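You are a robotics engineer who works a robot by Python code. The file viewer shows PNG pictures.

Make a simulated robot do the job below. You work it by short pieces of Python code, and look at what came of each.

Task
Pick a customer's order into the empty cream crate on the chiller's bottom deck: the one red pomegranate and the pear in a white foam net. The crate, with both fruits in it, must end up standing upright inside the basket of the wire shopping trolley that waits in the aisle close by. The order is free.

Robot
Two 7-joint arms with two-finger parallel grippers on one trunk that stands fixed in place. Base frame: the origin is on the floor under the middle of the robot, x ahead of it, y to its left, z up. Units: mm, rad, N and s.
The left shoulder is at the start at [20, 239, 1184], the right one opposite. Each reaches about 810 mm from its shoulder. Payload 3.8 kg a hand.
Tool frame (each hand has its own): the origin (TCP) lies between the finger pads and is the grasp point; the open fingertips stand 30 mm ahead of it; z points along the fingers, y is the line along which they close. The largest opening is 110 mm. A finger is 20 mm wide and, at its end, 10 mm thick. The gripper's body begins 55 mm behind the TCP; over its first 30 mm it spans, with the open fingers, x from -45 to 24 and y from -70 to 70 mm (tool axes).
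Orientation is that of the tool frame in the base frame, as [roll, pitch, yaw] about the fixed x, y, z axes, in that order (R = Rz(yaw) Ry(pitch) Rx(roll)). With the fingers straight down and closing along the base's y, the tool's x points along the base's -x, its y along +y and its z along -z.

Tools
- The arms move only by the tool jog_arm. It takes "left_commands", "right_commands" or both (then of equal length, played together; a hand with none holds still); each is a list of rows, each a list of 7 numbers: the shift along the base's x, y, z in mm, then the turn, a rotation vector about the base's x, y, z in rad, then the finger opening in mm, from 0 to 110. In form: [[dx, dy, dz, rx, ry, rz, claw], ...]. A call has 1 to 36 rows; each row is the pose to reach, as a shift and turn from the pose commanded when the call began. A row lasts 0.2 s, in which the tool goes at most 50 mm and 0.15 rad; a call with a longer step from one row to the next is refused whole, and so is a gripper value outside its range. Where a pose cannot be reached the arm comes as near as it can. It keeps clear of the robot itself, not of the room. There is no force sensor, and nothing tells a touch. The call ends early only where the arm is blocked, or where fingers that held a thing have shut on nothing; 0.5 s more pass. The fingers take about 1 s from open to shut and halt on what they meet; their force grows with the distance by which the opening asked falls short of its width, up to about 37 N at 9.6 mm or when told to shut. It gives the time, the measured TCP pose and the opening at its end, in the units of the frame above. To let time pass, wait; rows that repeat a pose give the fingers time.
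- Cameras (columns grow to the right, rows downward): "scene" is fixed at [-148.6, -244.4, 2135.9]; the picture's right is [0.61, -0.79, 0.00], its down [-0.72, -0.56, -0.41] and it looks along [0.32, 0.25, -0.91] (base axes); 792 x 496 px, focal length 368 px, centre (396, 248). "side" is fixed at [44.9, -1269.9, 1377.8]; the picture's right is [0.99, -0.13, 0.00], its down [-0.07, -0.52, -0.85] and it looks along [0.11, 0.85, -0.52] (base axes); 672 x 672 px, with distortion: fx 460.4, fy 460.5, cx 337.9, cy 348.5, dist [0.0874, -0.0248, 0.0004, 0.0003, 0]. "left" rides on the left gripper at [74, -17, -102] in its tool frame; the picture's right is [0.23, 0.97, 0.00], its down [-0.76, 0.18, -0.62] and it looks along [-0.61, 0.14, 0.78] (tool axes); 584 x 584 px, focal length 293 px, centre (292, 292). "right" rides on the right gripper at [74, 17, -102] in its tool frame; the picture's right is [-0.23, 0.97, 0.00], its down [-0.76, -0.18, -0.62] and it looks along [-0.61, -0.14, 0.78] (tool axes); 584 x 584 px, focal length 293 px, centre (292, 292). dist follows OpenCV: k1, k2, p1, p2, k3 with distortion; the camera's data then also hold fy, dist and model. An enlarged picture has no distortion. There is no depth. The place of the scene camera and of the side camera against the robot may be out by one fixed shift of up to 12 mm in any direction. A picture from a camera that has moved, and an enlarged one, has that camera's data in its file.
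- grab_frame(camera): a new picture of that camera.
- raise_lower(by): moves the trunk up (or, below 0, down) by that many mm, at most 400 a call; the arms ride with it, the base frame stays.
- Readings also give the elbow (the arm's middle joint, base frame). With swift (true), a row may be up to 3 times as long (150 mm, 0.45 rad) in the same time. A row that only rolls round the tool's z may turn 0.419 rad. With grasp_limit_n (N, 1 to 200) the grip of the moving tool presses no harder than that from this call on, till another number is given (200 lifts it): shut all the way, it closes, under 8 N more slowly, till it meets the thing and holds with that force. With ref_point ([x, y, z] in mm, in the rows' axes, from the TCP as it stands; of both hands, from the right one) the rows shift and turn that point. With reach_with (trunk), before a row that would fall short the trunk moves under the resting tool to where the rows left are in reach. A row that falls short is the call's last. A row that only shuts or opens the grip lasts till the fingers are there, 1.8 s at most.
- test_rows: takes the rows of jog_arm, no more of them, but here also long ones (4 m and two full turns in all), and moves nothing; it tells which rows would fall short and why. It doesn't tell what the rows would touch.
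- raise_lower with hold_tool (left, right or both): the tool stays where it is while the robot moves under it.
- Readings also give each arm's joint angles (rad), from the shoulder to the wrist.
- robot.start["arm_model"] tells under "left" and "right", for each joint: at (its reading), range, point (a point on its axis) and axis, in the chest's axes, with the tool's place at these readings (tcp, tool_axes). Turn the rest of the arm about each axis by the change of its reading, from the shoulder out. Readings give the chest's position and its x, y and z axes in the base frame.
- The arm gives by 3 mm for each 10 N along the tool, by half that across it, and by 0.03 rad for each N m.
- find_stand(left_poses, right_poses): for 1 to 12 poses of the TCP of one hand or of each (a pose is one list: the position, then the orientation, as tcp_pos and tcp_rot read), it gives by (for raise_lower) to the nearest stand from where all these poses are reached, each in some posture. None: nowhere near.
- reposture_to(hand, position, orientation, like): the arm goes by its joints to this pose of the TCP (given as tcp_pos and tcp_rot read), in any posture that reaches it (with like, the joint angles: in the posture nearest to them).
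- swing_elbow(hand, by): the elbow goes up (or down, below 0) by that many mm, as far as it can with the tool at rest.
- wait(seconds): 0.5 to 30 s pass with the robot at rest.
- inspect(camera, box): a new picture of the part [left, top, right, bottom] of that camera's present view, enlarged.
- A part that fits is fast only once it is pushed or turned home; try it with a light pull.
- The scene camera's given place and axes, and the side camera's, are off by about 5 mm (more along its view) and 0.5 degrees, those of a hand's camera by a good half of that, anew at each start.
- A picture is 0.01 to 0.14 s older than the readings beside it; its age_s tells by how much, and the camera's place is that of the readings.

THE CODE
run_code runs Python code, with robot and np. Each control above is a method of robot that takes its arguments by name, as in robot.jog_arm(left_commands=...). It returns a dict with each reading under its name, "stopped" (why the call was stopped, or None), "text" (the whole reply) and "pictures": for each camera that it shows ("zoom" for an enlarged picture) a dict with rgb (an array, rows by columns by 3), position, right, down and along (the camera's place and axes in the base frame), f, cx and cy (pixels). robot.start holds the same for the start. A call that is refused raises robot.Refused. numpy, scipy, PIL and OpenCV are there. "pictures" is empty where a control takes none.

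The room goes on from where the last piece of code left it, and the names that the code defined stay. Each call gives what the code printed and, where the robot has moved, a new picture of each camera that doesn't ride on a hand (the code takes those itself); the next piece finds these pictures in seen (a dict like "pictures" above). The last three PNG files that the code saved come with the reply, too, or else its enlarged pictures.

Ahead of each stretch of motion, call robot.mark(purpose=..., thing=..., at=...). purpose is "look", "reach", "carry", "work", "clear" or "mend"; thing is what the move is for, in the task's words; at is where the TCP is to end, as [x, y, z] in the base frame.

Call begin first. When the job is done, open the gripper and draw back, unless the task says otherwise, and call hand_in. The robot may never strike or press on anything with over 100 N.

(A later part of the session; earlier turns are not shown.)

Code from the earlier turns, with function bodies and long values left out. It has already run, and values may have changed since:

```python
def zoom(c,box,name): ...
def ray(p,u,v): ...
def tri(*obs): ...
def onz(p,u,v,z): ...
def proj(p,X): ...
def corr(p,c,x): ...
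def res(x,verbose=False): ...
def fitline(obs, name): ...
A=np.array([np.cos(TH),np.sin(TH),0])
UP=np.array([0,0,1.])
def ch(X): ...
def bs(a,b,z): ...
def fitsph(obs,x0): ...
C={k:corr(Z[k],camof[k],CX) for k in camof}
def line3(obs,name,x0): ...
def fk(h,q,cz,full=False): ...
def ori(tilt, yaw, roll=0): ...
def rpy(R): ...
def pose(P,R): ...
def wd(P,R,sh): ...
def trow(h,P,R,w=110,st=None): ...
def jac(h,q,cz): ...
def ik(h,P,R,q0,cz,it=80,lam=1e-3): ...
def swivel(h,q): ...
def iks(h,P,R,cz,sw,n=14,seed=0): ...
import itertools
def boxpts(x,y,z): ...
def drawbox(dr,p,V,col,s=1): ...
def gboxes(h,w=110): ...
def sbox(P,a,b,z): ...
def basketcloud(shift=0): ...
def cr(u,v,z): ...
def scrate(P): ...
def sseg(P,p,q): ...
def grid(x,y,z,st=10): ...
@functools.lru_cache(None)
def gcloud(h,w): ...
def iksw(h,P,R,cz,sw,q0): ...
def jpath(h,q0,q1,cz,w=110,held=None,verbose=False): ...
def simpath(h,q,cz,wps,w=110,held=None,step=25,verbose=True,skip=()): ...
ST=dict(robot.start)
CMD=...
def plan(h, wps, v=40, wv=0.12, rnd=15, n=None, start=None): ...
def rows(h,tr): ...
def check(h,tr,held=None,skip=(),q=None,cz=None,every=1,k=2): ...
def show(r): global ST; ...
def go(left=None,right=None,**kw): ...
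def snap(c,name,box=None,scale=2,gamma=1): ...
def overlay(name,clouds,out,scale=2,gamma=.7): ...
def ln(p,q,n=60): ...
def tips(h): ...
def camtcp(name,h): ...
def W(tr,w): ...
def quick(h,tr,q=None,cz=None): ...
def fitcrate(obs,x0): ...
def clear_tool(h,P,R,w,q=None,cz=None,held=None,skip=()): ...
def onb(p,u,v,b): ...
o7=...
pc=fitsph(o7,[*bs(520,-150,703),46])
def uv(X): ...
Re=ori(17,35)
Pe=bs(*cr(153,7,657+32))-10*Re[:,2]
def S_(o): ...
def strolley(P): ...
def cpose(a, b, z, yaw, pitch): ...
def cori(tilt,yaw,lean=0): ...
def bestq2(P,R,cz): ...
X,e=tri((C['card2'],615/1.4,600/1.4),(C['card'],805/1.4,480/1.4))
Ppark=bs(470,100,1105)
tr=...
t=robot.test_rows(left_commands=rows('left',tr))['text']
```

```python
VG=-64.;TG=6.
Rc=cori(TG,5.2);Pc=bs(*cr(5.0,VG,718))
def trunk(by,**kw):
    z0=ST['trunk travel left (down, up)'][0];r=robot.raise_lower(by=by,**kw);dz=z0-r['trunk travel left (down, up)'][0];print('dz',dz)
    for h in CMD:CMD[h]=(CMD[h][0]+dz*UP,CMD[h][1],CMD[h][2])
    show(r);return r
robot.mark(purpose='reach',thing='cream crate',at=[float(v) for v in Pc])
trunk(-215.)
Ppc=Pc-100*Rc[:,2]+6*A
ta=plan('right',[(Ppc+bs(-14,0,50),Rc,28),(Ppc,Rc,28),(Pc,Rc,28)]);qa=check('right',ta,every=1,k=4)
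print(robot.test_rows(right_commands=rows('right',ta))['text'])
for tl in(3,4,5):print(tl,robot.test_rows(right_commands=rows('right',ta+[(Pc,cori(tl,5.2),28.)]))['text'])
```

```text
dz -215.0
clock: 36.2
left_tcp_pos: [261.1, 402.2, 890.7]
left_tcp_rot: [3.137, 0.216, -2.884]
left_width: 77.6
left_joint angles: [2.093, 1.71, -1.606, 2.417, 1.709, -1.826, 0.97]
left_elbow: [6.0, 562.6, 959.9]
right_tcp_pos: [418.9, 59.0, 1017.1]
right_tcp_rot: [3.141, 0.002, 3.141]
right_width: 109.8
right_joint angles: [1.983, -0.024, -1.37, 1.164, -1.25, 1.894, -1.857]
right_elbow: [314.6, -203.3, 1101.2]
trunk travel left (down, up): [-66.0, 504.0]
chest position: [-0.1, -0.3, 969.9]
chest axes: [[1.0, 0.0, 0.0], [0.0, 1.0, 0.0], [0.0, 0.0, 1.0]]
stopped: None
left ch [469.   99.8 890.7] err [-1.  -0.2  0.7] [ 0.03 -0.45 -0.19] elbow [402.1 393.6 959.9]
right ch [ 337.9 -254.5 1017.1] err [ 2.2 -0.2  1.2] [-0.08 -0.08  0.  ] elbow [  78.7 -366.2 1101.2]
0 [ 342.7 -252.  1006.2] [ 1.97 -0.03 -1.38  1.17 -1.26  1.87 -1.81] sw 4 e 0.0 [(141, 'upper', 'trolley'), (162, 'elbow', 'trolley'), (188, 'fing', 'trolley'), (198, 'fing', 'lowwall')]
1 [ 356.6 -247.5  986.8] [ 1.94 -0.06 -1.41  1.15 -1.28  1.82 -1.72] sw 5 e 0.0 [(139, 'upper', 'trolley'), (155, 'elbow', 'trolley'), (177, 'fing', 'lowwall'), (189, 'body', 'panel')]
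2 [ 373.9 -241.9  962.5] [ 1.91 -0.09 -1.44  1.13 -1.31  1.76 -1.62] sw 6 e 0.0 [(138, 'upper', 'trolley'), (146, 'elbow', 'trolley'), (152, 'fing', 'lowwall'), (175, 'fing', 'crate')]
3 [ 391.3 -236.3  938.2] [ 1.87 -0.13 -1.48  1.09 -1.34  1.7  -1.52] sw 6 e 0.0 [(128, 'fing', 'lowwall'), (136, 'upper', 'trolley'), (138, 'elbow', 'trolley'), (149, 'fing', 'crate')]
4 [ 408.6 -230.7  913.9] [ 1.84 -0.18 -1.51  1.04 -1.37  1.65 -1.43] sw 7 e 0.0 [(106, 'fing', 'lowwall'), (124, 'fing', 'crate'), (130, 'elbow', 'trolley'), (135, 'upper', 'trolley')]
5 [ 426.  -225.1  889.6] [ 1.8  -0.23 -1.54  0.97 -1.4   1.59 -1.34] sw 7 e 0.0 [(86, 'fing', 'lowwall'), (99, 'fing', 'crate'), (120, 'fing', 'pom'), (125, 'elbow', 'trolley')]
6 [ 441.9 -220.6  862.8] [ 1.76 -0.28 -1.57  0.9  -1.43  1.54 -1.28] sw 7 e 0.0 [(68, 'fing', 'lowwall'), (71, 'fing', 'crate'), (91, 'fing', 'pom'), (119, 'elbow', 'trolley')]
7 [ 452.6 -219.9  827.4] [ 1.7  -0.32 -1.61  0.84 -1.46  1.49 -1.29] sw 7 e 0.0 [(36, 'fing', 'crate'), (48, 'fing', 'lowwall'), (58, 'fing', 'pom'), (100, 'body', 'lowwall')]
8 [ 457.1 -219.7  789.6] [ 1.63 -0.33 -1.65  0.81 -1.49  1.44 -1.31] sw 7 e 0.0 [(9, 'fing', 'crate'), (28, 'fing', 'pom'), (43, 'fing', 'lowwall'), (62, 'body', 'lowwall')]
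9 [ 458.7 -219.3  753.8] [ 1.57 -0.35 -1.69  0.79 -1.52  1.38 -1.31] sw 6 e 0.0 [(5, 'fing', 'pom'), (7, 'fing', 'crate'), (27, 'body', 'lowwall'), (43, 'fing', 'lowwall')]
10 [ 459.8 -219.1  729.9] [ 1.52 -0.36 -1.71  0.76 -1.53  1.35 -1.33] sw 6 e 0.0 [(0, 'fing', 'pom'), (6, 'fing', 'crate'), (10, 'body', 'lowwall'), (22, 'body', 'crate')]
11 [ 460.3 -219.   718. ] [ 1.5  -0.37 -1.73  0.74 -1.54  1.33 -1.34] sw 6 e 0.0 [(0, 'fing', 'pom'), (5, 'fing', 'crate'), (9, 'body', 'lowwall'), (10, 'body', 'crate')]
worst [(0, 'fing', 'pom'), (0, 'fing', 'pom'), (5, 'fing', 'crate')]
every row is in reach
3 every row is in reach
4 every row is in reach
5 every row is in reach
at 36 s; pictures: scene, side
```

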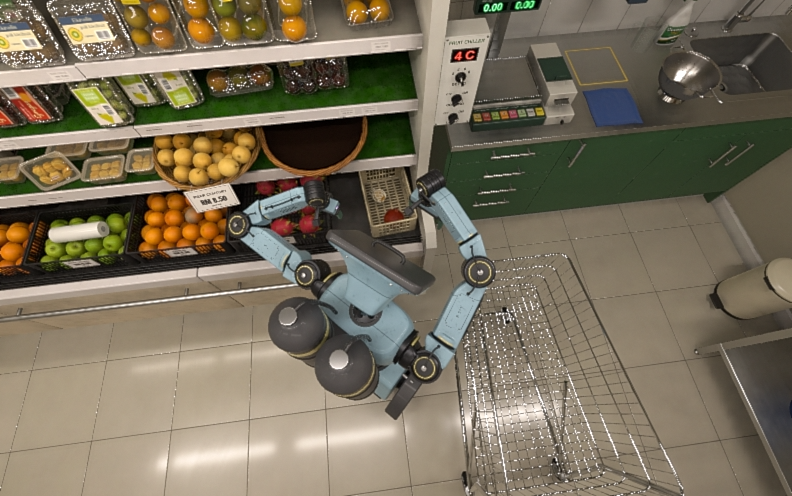

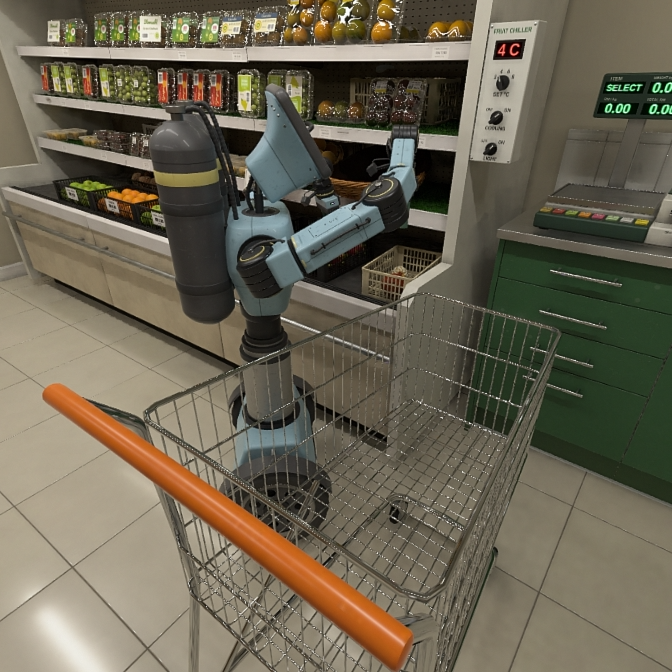

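```python
TG=5.;Rc=cori(TG,5.2);Pc=bs(*cr(5.5,VG,718));Ppc=bs(*cr(2.5,VG,815))
ta=plan('right',[(Ppc+bs(-14,0,50),Rc,28),(Ppc,Rc,28)],v=36)
go(right=ta)
snap('right','c1',scale=2,gamma=.8);snap('scene','c1s',[345,165,465,240],1.5,.8);snap('left','c1l',scale=2,gamma=.8)
print(ch(camtcp('c1','right')),ch(CMD['right'][0]))
rim=np.vstack([np.linspace(bs(*cr(u,-90,763)),bs(*cr(u,90,763)),37) for u in(1.5,7.5)])
overlay('c1',[(rim,'red'),(tips('right'),'yellow')],'c1',2,.8)
```

```text
clock: 38.6
left_tcp_pos: [261.1, 402.1, 890.2]
left_tcp_rot: [3.137, 0.216, -2.884]
left_width: 77.6
left_joint angles: [2.093, 1.71, -1.606, 2.417, 1.71, -1.826, 0.97]
left_elbow: [6.0, 562.6, 959.9]
right_tcp_pos: [479.6, 169.8, 815.3]
right_tcp_rot: [3.055, 0.004, 2.445]
right_width: 28.0
right_joint angles: [1.716, -0.368, -1.716, 0.749, -1.358, 1.452, -1.34]
right_elbow: [305.8, -95.4, 1005.4]
right joints allow a turn about the tool's z of: [4.363, -1.571]
trunk travel left (down, up): [-66.0, 504.0]
chest position: [-1.5, 0.6, 968.4]
chest axes: [[1.0, 0.0, 0.0], [0.0, 1.0, 0.0001], [0.0, -0.0001, 1.0]]
stopped: None
left ch [469.   99.7 890.2] err [-1.  -0.3  0.2] [ 0.03 -0.45 -0.19] elbow [402.1 393.6 959.9]
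right ch [ 459.2 -219.1  815.3] err [1.4 0.1 0.3] [-0.23  0.02 -0.11] elbow [ 148.8 -283.7 1005.4]
[ 458.1 -220.3  815.1] [ 457.8 -219.2  815. ]
at 39 s; pictures: scene, side, c1s.png, c1l.png, c1.png
```

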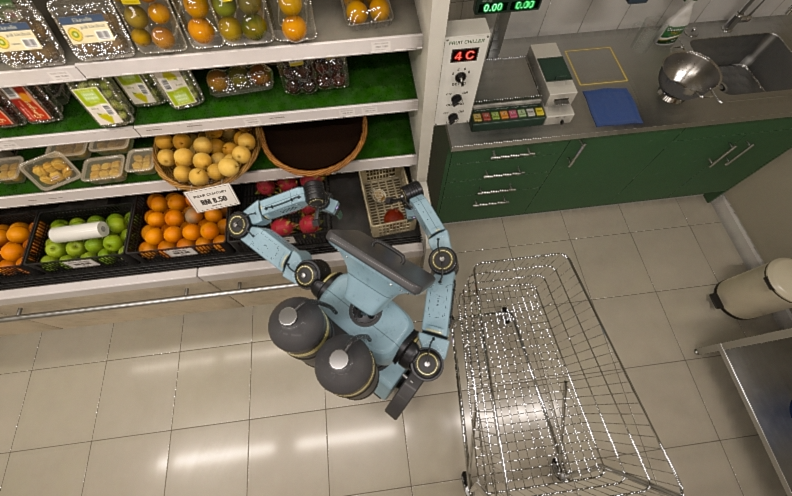

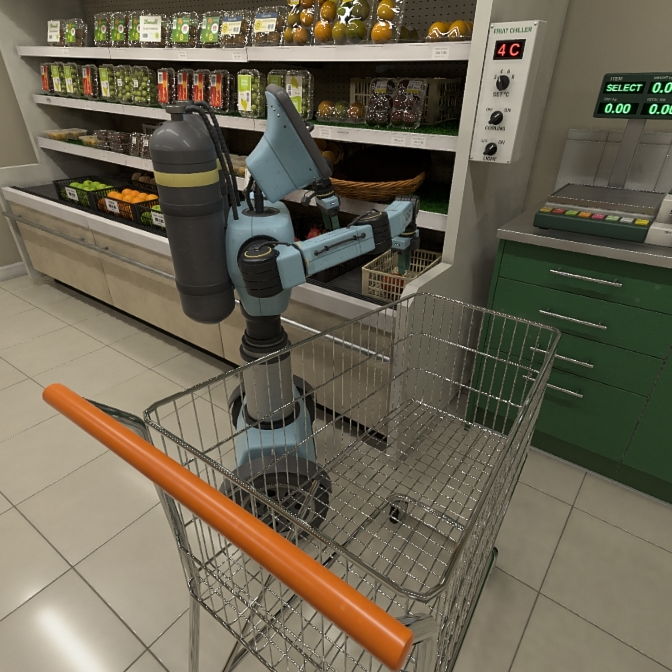

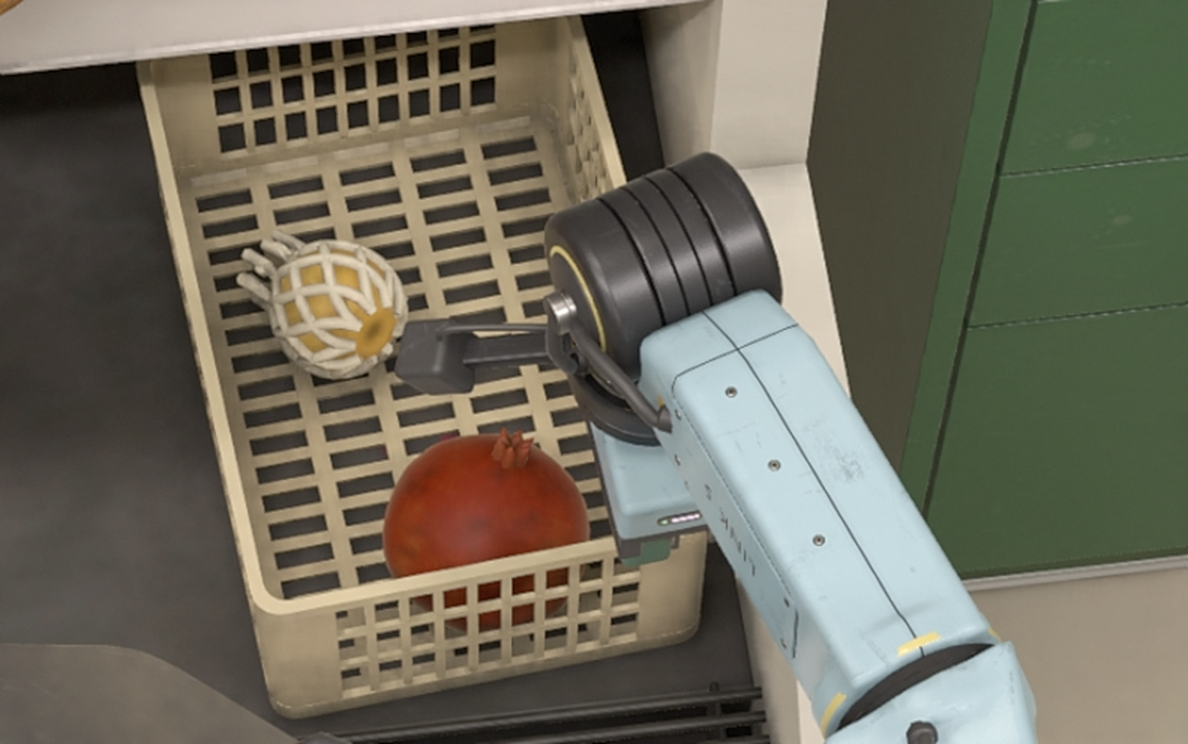

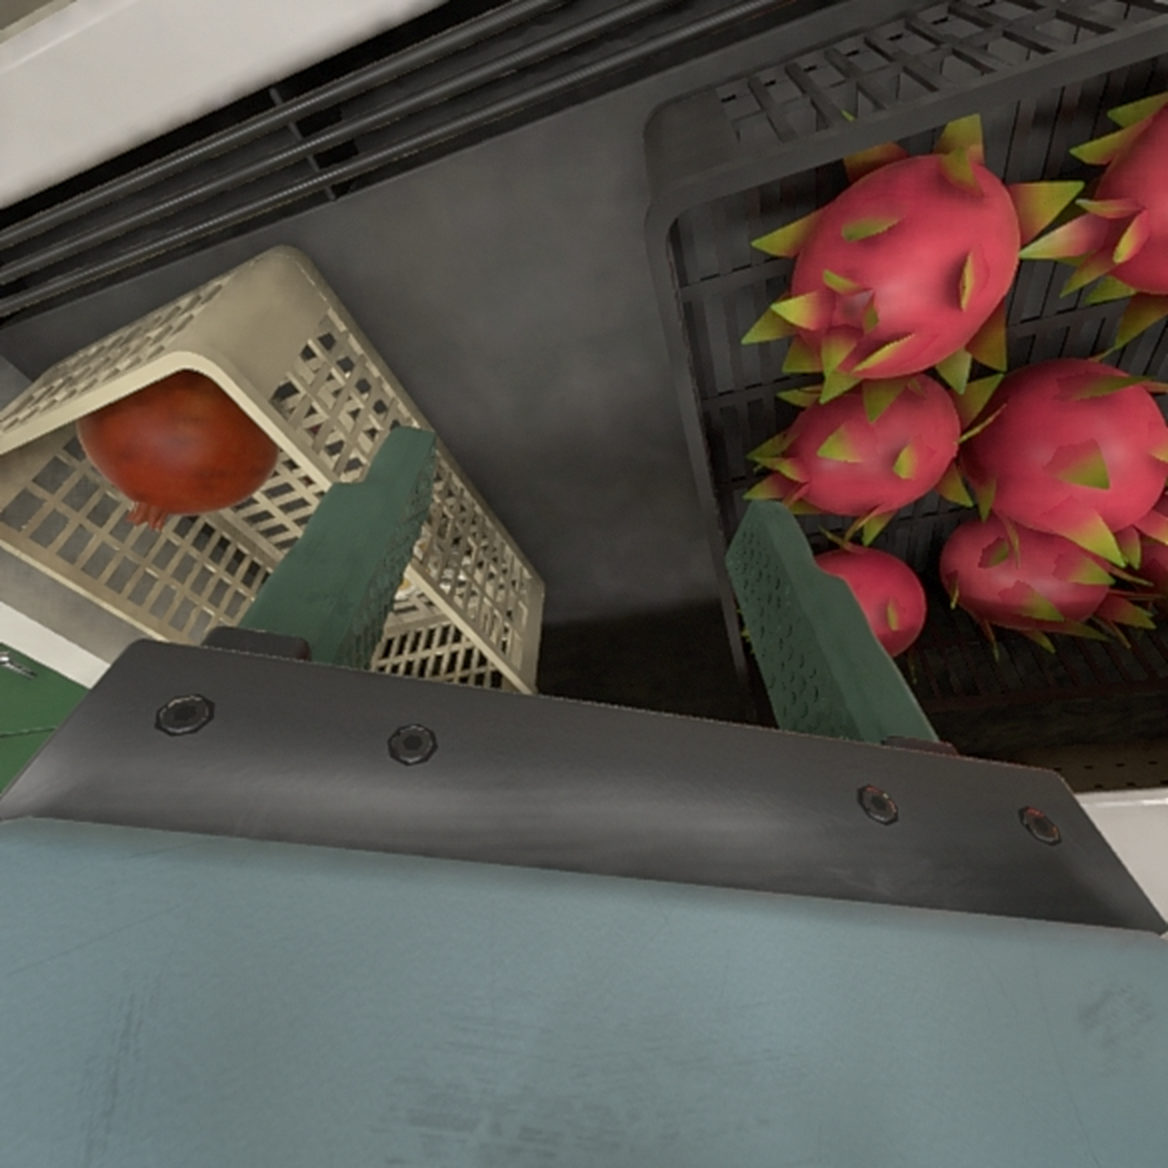

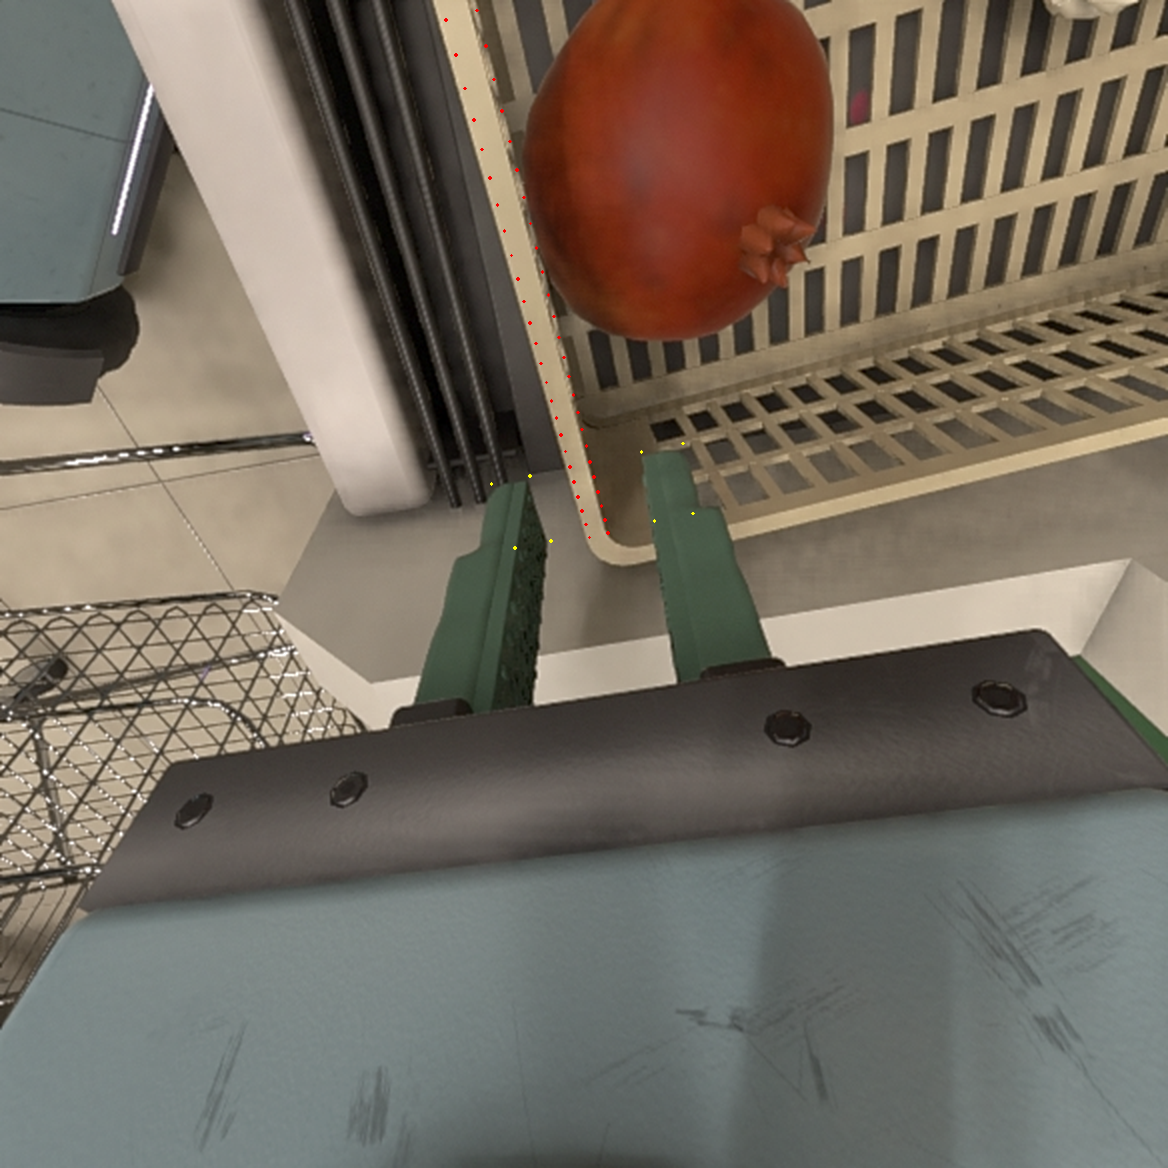

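```python
o8=[('c1',u/2,v/2) for u,v in [(523,170),(535,250),(570,310),(630,338),(700,338),(760,303),(822,200),(833,130),(820,45),(560,55)]]+[('c1s',u/1.5,v/1.5) for u,v in[(384,530),(410,465),(470,435),(560,462),(589,530)]]
pc=fitsph(o7+o8,pc);print(uv(pc[:3]))
VG=-66.;Pc=bs(*cr(4.0,VG,717))
ta=plan('right',[(bs(*cr(2.0,VG,780)),Rc,23),(Pc,Rc,23)],v=22,rnd=10)
check('right',ta,k=4);t=robot.test_rows(right_commands=rows('right',ta))['text'];print(t)
if 'every' in t:
    robot.mark(purpose='reach',thing='cream crate',at=[float(v) for v in Pc])
    r=go(right=ta)
    if r['stopped'] is None and np.linalg.norm(ST['right_tcp_pos']-Pc)<3.5:go(right=[(Pc,Rc,0.)],grasp_limit_n=200)
snap('right','c2',scale=2,gamma=.8);snap('side','c2s',[345,215,457,327],1.5,.7);snap('left','c2l',[0,90,290,380],2,.8);
```

```text
[468.2 240.1 703.6  45.4] [ 500.9 -161.3  703.6] [-0.2  0.7  1.2 -0.4 -0.2  0.1 -1.1 -0.6 -0.1  1.2  1.4  0.2  1.6 -3.2 -1.  -1.6 -1.  -1.1  0.2  1.9  0.3  0.6  0.1 -0.5 -0.1  1.  -2.5  1.9  1.8 -0.  -0.
 -0.6]
[ 50.7 -10.2 703.6]
0 [ 457.7 -219.7  807.3] [ 1.7  -0.36 -1.72  0.76 -1.36  1.44 -1.34] sw 13 e 0.1 [(15, 'fing', 'crate'), (43, 'fing', 'pom'), (46, 'fing', 'lowwall'), (81, 'body', 'lowwall')]
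1 [ 457.6 -220.5  791.8] [ 1.68 -0.36 -1.74  0.77 -1.37  1.42 -1.34] sw 13 e 0.0 [(7, 'fing', 'crate'), (31, 'fing', 'pom'), (43, 'fing', 'lowwall'), (65, 'body', 'lowwall')]
2 [ 457.8 -221.1  772.5] [ 1.64 -0.36 -1.76  0.77 -1.39  1.39 -1.34] sw 13 e 0.0 [(6, 'fing', 'crate'), (18, 'fing', 'pom'), (41, 'fing', 'lowwall'), (46, 'body', 'lowwall')]
3 [ 458.3 -221.2  753.2] [ 1.61 -0.37 -1.78  0.75 -1.4   1.36 -1.34] sw 13 e 0.0 [(5, 'fing', 'crate'), (8, 'fing', 'pom'), (27, 'body', 'lowwall'), (41, 'fing', 'lowwall')]
4 [ 458.9 -221.1  735.1] [ 1.58 -0.38 -1.8   0.73 -1.42  1.34 -1.35] sw 12 e 0.0 [(3, 'fing', 'crate'), (4, 'fing', 'pom'), (11, 'body', 'lowwall'), (27, 'body', 'crate')]
5 [ 459.3 -221.1  723. ] [ 1.55 -0.38 -1.81  0.72 -1.43  1.32 -1.35] sw 12 e 0.0 [(3, 'fing', 'crate'), (4, 'fing', 'pom'), (8, 'body', 'lowwall'), (15, 'body', 'crate')]
6 [ 459.5 -221.1  717. ] [ 1.54 -0.39 -1.81  0.71 -1.43  1.31 -1.36] sw 12 e 0.1 [(2, 'fing', 'crate'), (3, 'fing', 'pom'), (7, 'body', 'lowwall'), (9, 'body', 'crate')]
worst [(2, 'fing', 'crate'), (3, 'fing', 'crate'), (3, 'fing', 'crate')]
every row is in reach
clock: 40.3
left_tcp_pos: [261.8, 402.0, 890.3]
left_tcp_rot: [3.137, 0.216, -2.884]
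left_width: 77.6
left_joint angles: [2.093, 1.712, -1.606, 2.417, 1.71, -1.826, 0.97]
left_elbow: [6.0, 562.6, 959.9]
right_tcp_pos: [482.2, 169.3, 717.1]
right_tcp_rot: [3.055, 0.005, 2.445]
right_width: 21.8
right_joint angles: [1.538, -0.393, -1.812, 0.696, -1.438, 1.316, -1.361]
right_elbow: [307.0, -88.8, 950.2]
right joints allow a turn about the tool's z of: [4.363, -1.571]
trunk travel left (down, up): [-66.0, 504.0]
chest position: [-1.5, 0.8, 968.4]
chest axes: [[1.0, 0.0, 0.0], [0.0, 1.0, -0.0001], [0.0, 0.0001, 1.0]]
stopped: None
left ch [469.4  99.1 890.3] err [-0.6 -0.9  0.3] [ 0.03 -0.45 -0.19] elbow [402.1 393.6 959.9]
right ch [ 460.7 -221.3  717.1] err [ 1.2 -0.2  0.1] [-0.29  0.01 -0.11] elbow [ 154.3 -279.9  950.2]
clock: 41.1
left_tcp_pos: [261.9, 402.1, 890.2]
left_tcp_rot: [3.137, 0.216, -2.884]
left_width: 77.6
left_joint angles: [2.093, 1.712, -1.606, 2.417, 1.71, -1.826, 0.97]
left_elbow: [6.0, 562.6, 959.9]
right_tcp_pos: [481.2, 168.5, 717.0]
right_tcp_rot: [3.075, 0.005, 2.446]
right_width: 4.0
right_joint angles: [1.534, -0.41, -1.812, 0.661, -1.429, 1.34, -1.379]
right_elbow: [305.4, -81.8, 950.8]
right joints allow a turn about the tool's z of: [4.363, -1.571]
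trunk travel left (down, up): [-66.0, 504.0]
chest position: [-1.4, 0.8, 968.4]
chest axes: [[1.0, 0.0, -0.0001], [0.0, 1.0, -0.0002], [0.0001, 0.0002, 1.0]]
stopped: None
left ch [469.5  99.1 890.2] err [-0.5 -0.9  0.2] [ 0.03 -0.45 -0.19] elbow [402.1 393.6 959.9]
right ch [ 459.4 -221.1  717. ] err [-0.1 -0.   0. ] [-0.39  1.15 -0.06] elbow [ 158.1 -273.8  950.8]
at 41 s; pictures: scene, side, c2.png, c2s.png, c2l.png
```

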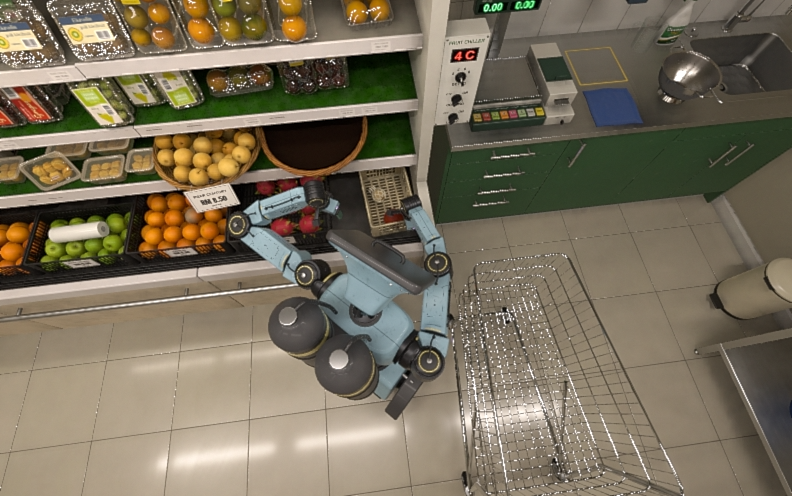

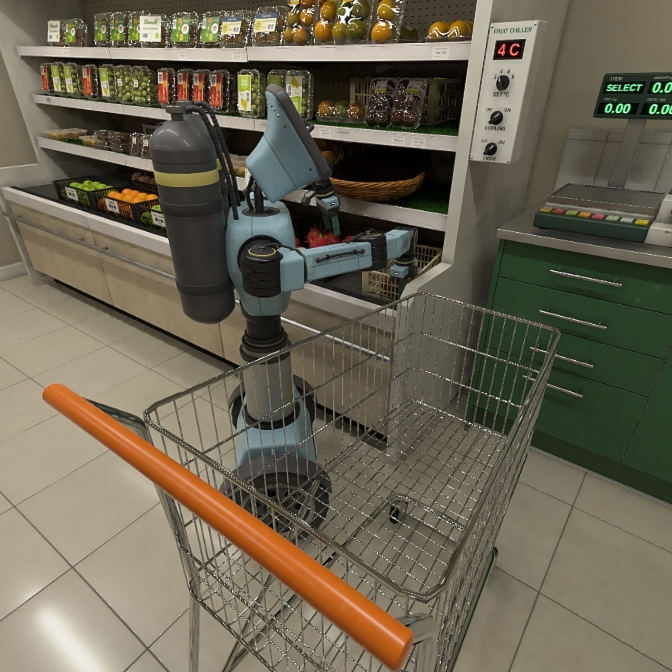

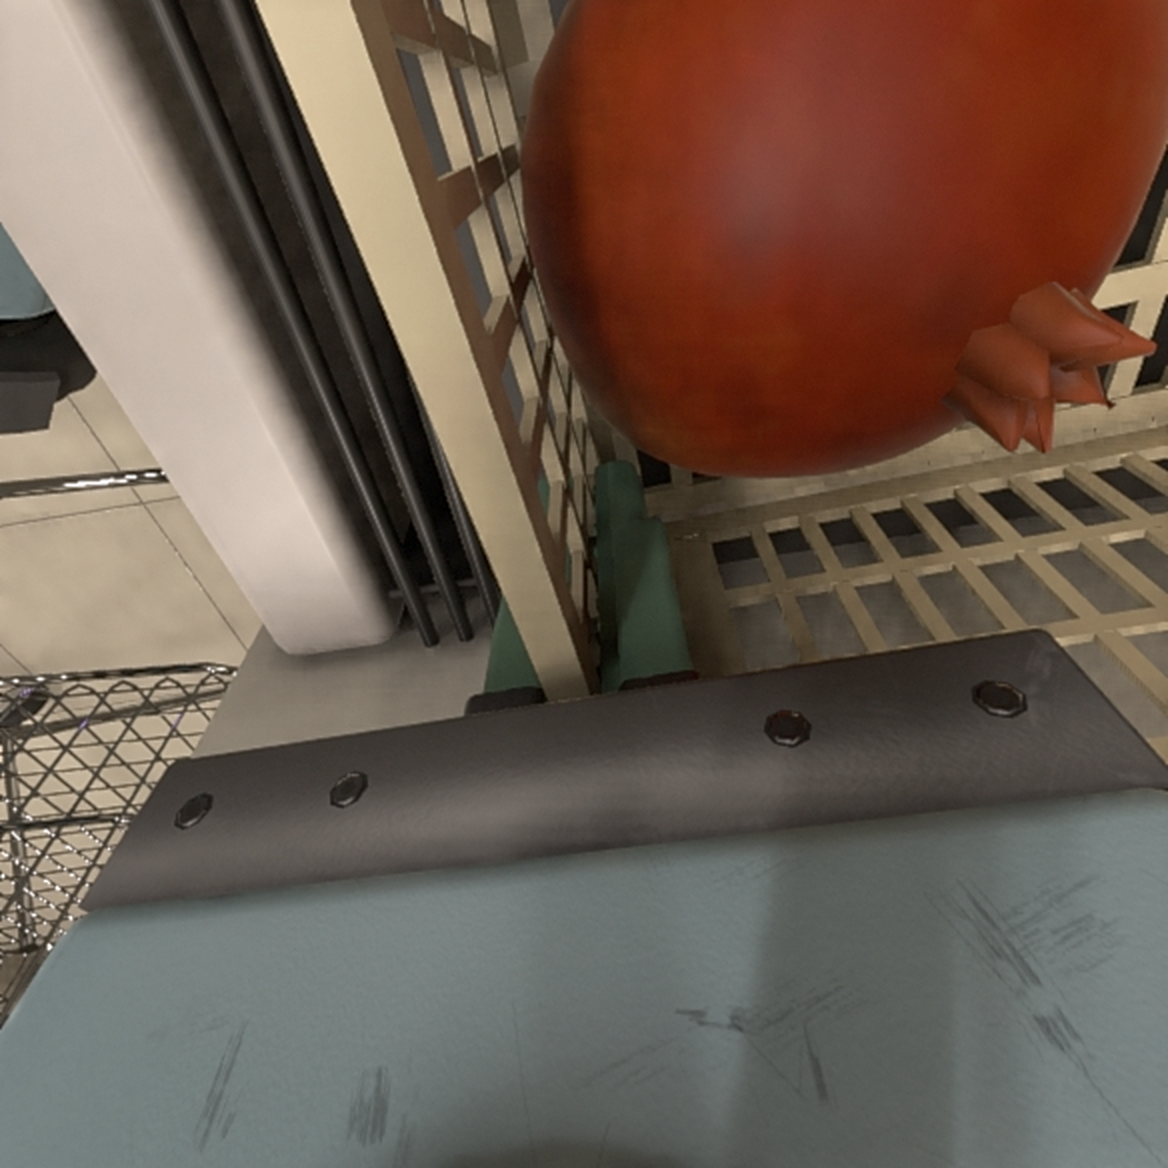

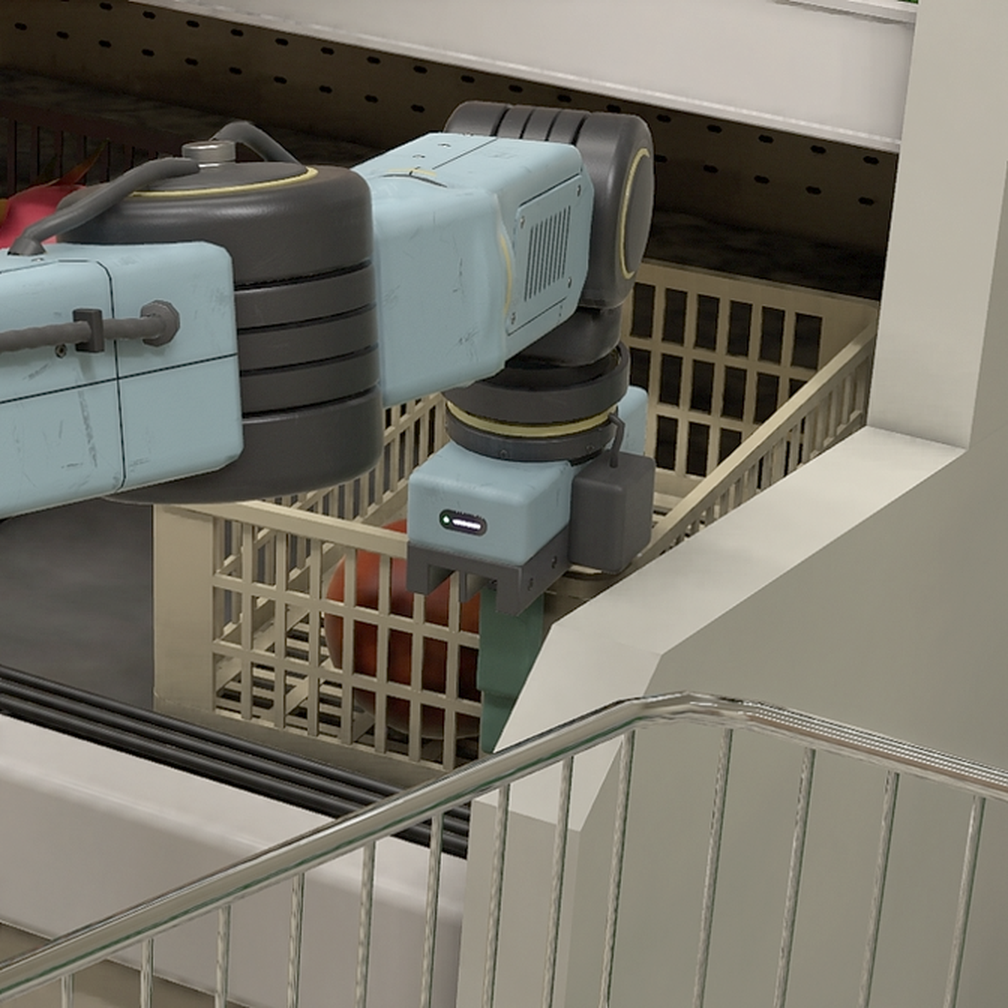

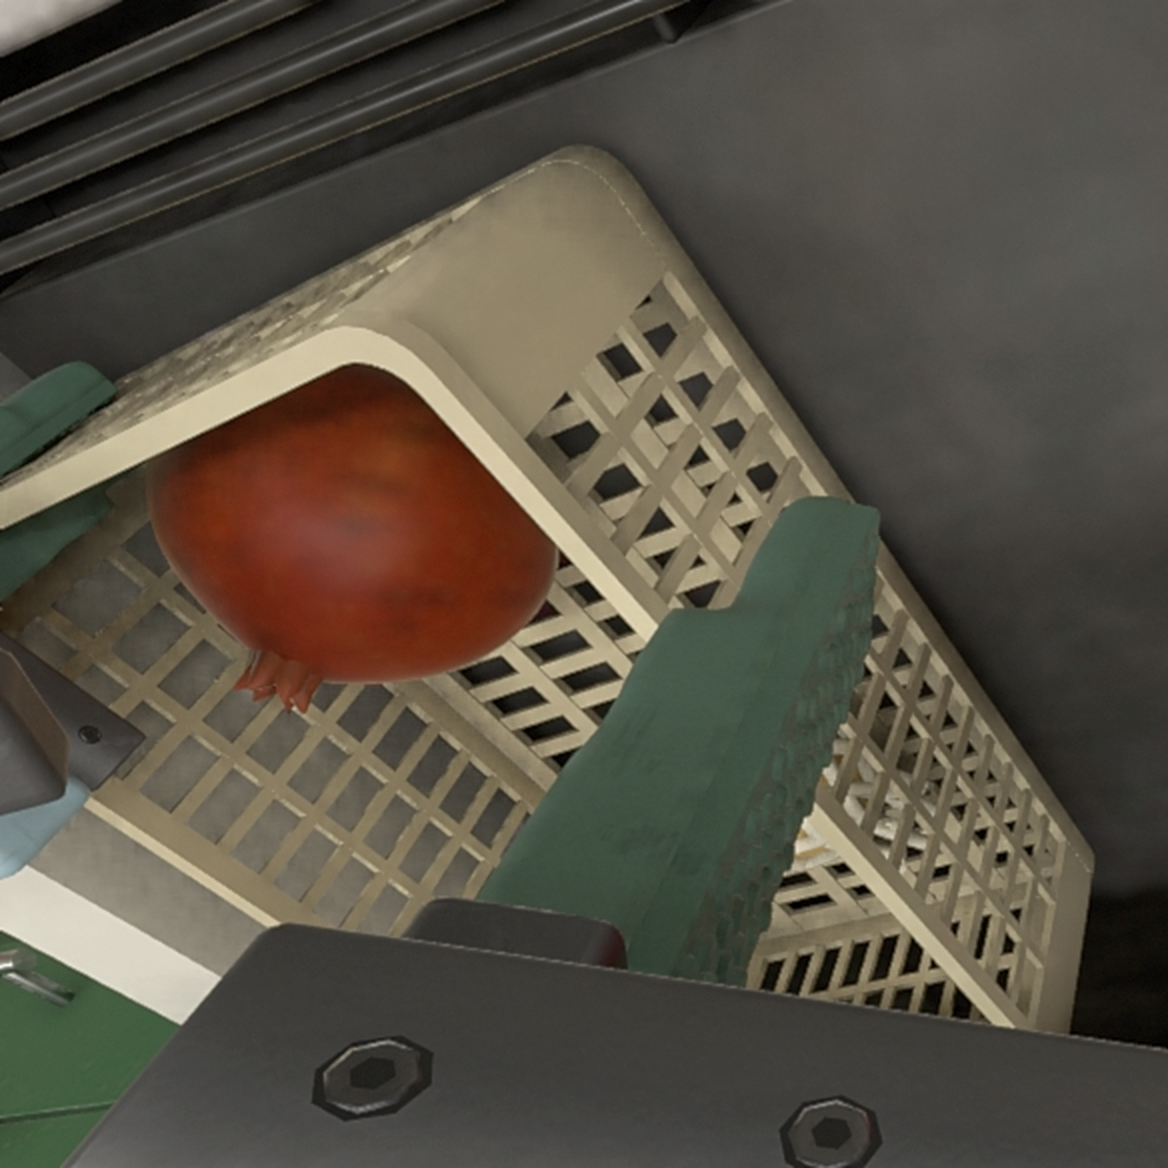

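```python
Pfin=bs(-175,-658,566)
robot.mark(purpose='carry',thing='cream crate with both fruits',at=[float(v) for v in Pfin])
tb=plan('right',[(bs(455,-218,745),cori(6,5.2,1),0),(bs(440,-212,772),cori(6.5,5,1.8),0)],v=16,rnd=8)
t=robot.test_rows(right_commands=rows('right',tb))['text'];print(t)
if 'every' in t:go(right=tb)
snap('right','c3',scale=1.5,gamma=.8);snap('side','c3s',[335,195,457,317],1.5,.7);snap('left','c3l',scale=2,gamma=.8);
print(np.abs(C['c3']['rgb'][:300,150:300].astype(float)-C['c2']['rgb'][:300,150:300]).mean())
```

```text
every row is in reach
clock: 43.1
left_tcp_pos: [262.2, 402.1, 890.2]
left_tcp_rot: [3.137, 0.214, -2.884]
left_width: 77.6
left_joint angles: [2.093, 1.712, -1.606, 2.417, 1.71, -1.826, 0.97]
left_elbow: [6.0, 562.6, 959.9]
right_tcp_pos: [461.6, 160.3, 773.5]
right_tcp_rot: [3.036, -0.025, 2.446]
right_width: 3.6
right_joint angles: [1.658, -0.265, -1.745, 0.976, -1.403, 1.347, -1.222]
right_elbow: [324.0, -125.2, 989.7]
right joints allow a turn about the tool's z of: [4.363, -1.745]
trunk travel left (down, up): [-66.0, 504.0]
chest position: [-1.1, 0.8, 968.4]
chest axes: [[1.0, 0.0, -0.0005], [0.0, 1.0, -0.0001], [0.0005, 0.0001, 1.0]]
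stopped: None
left ch [469.7  98.9 890.2] err [-0.3 -1.1  0.2] [ 0.09 -0.36 -0.19] elbow [402.1 393.6 959.9]
right ch [ 439.7 -213.1  773.5] err [-0.3 -1.1  1.5] [-0.4   0.42 -0.05] elbow [ 140.6 -317.6  989.7]
32.903614814814816
at 43 s; pictures: scene, side, c3.png, c3s.png, c3l.png
```

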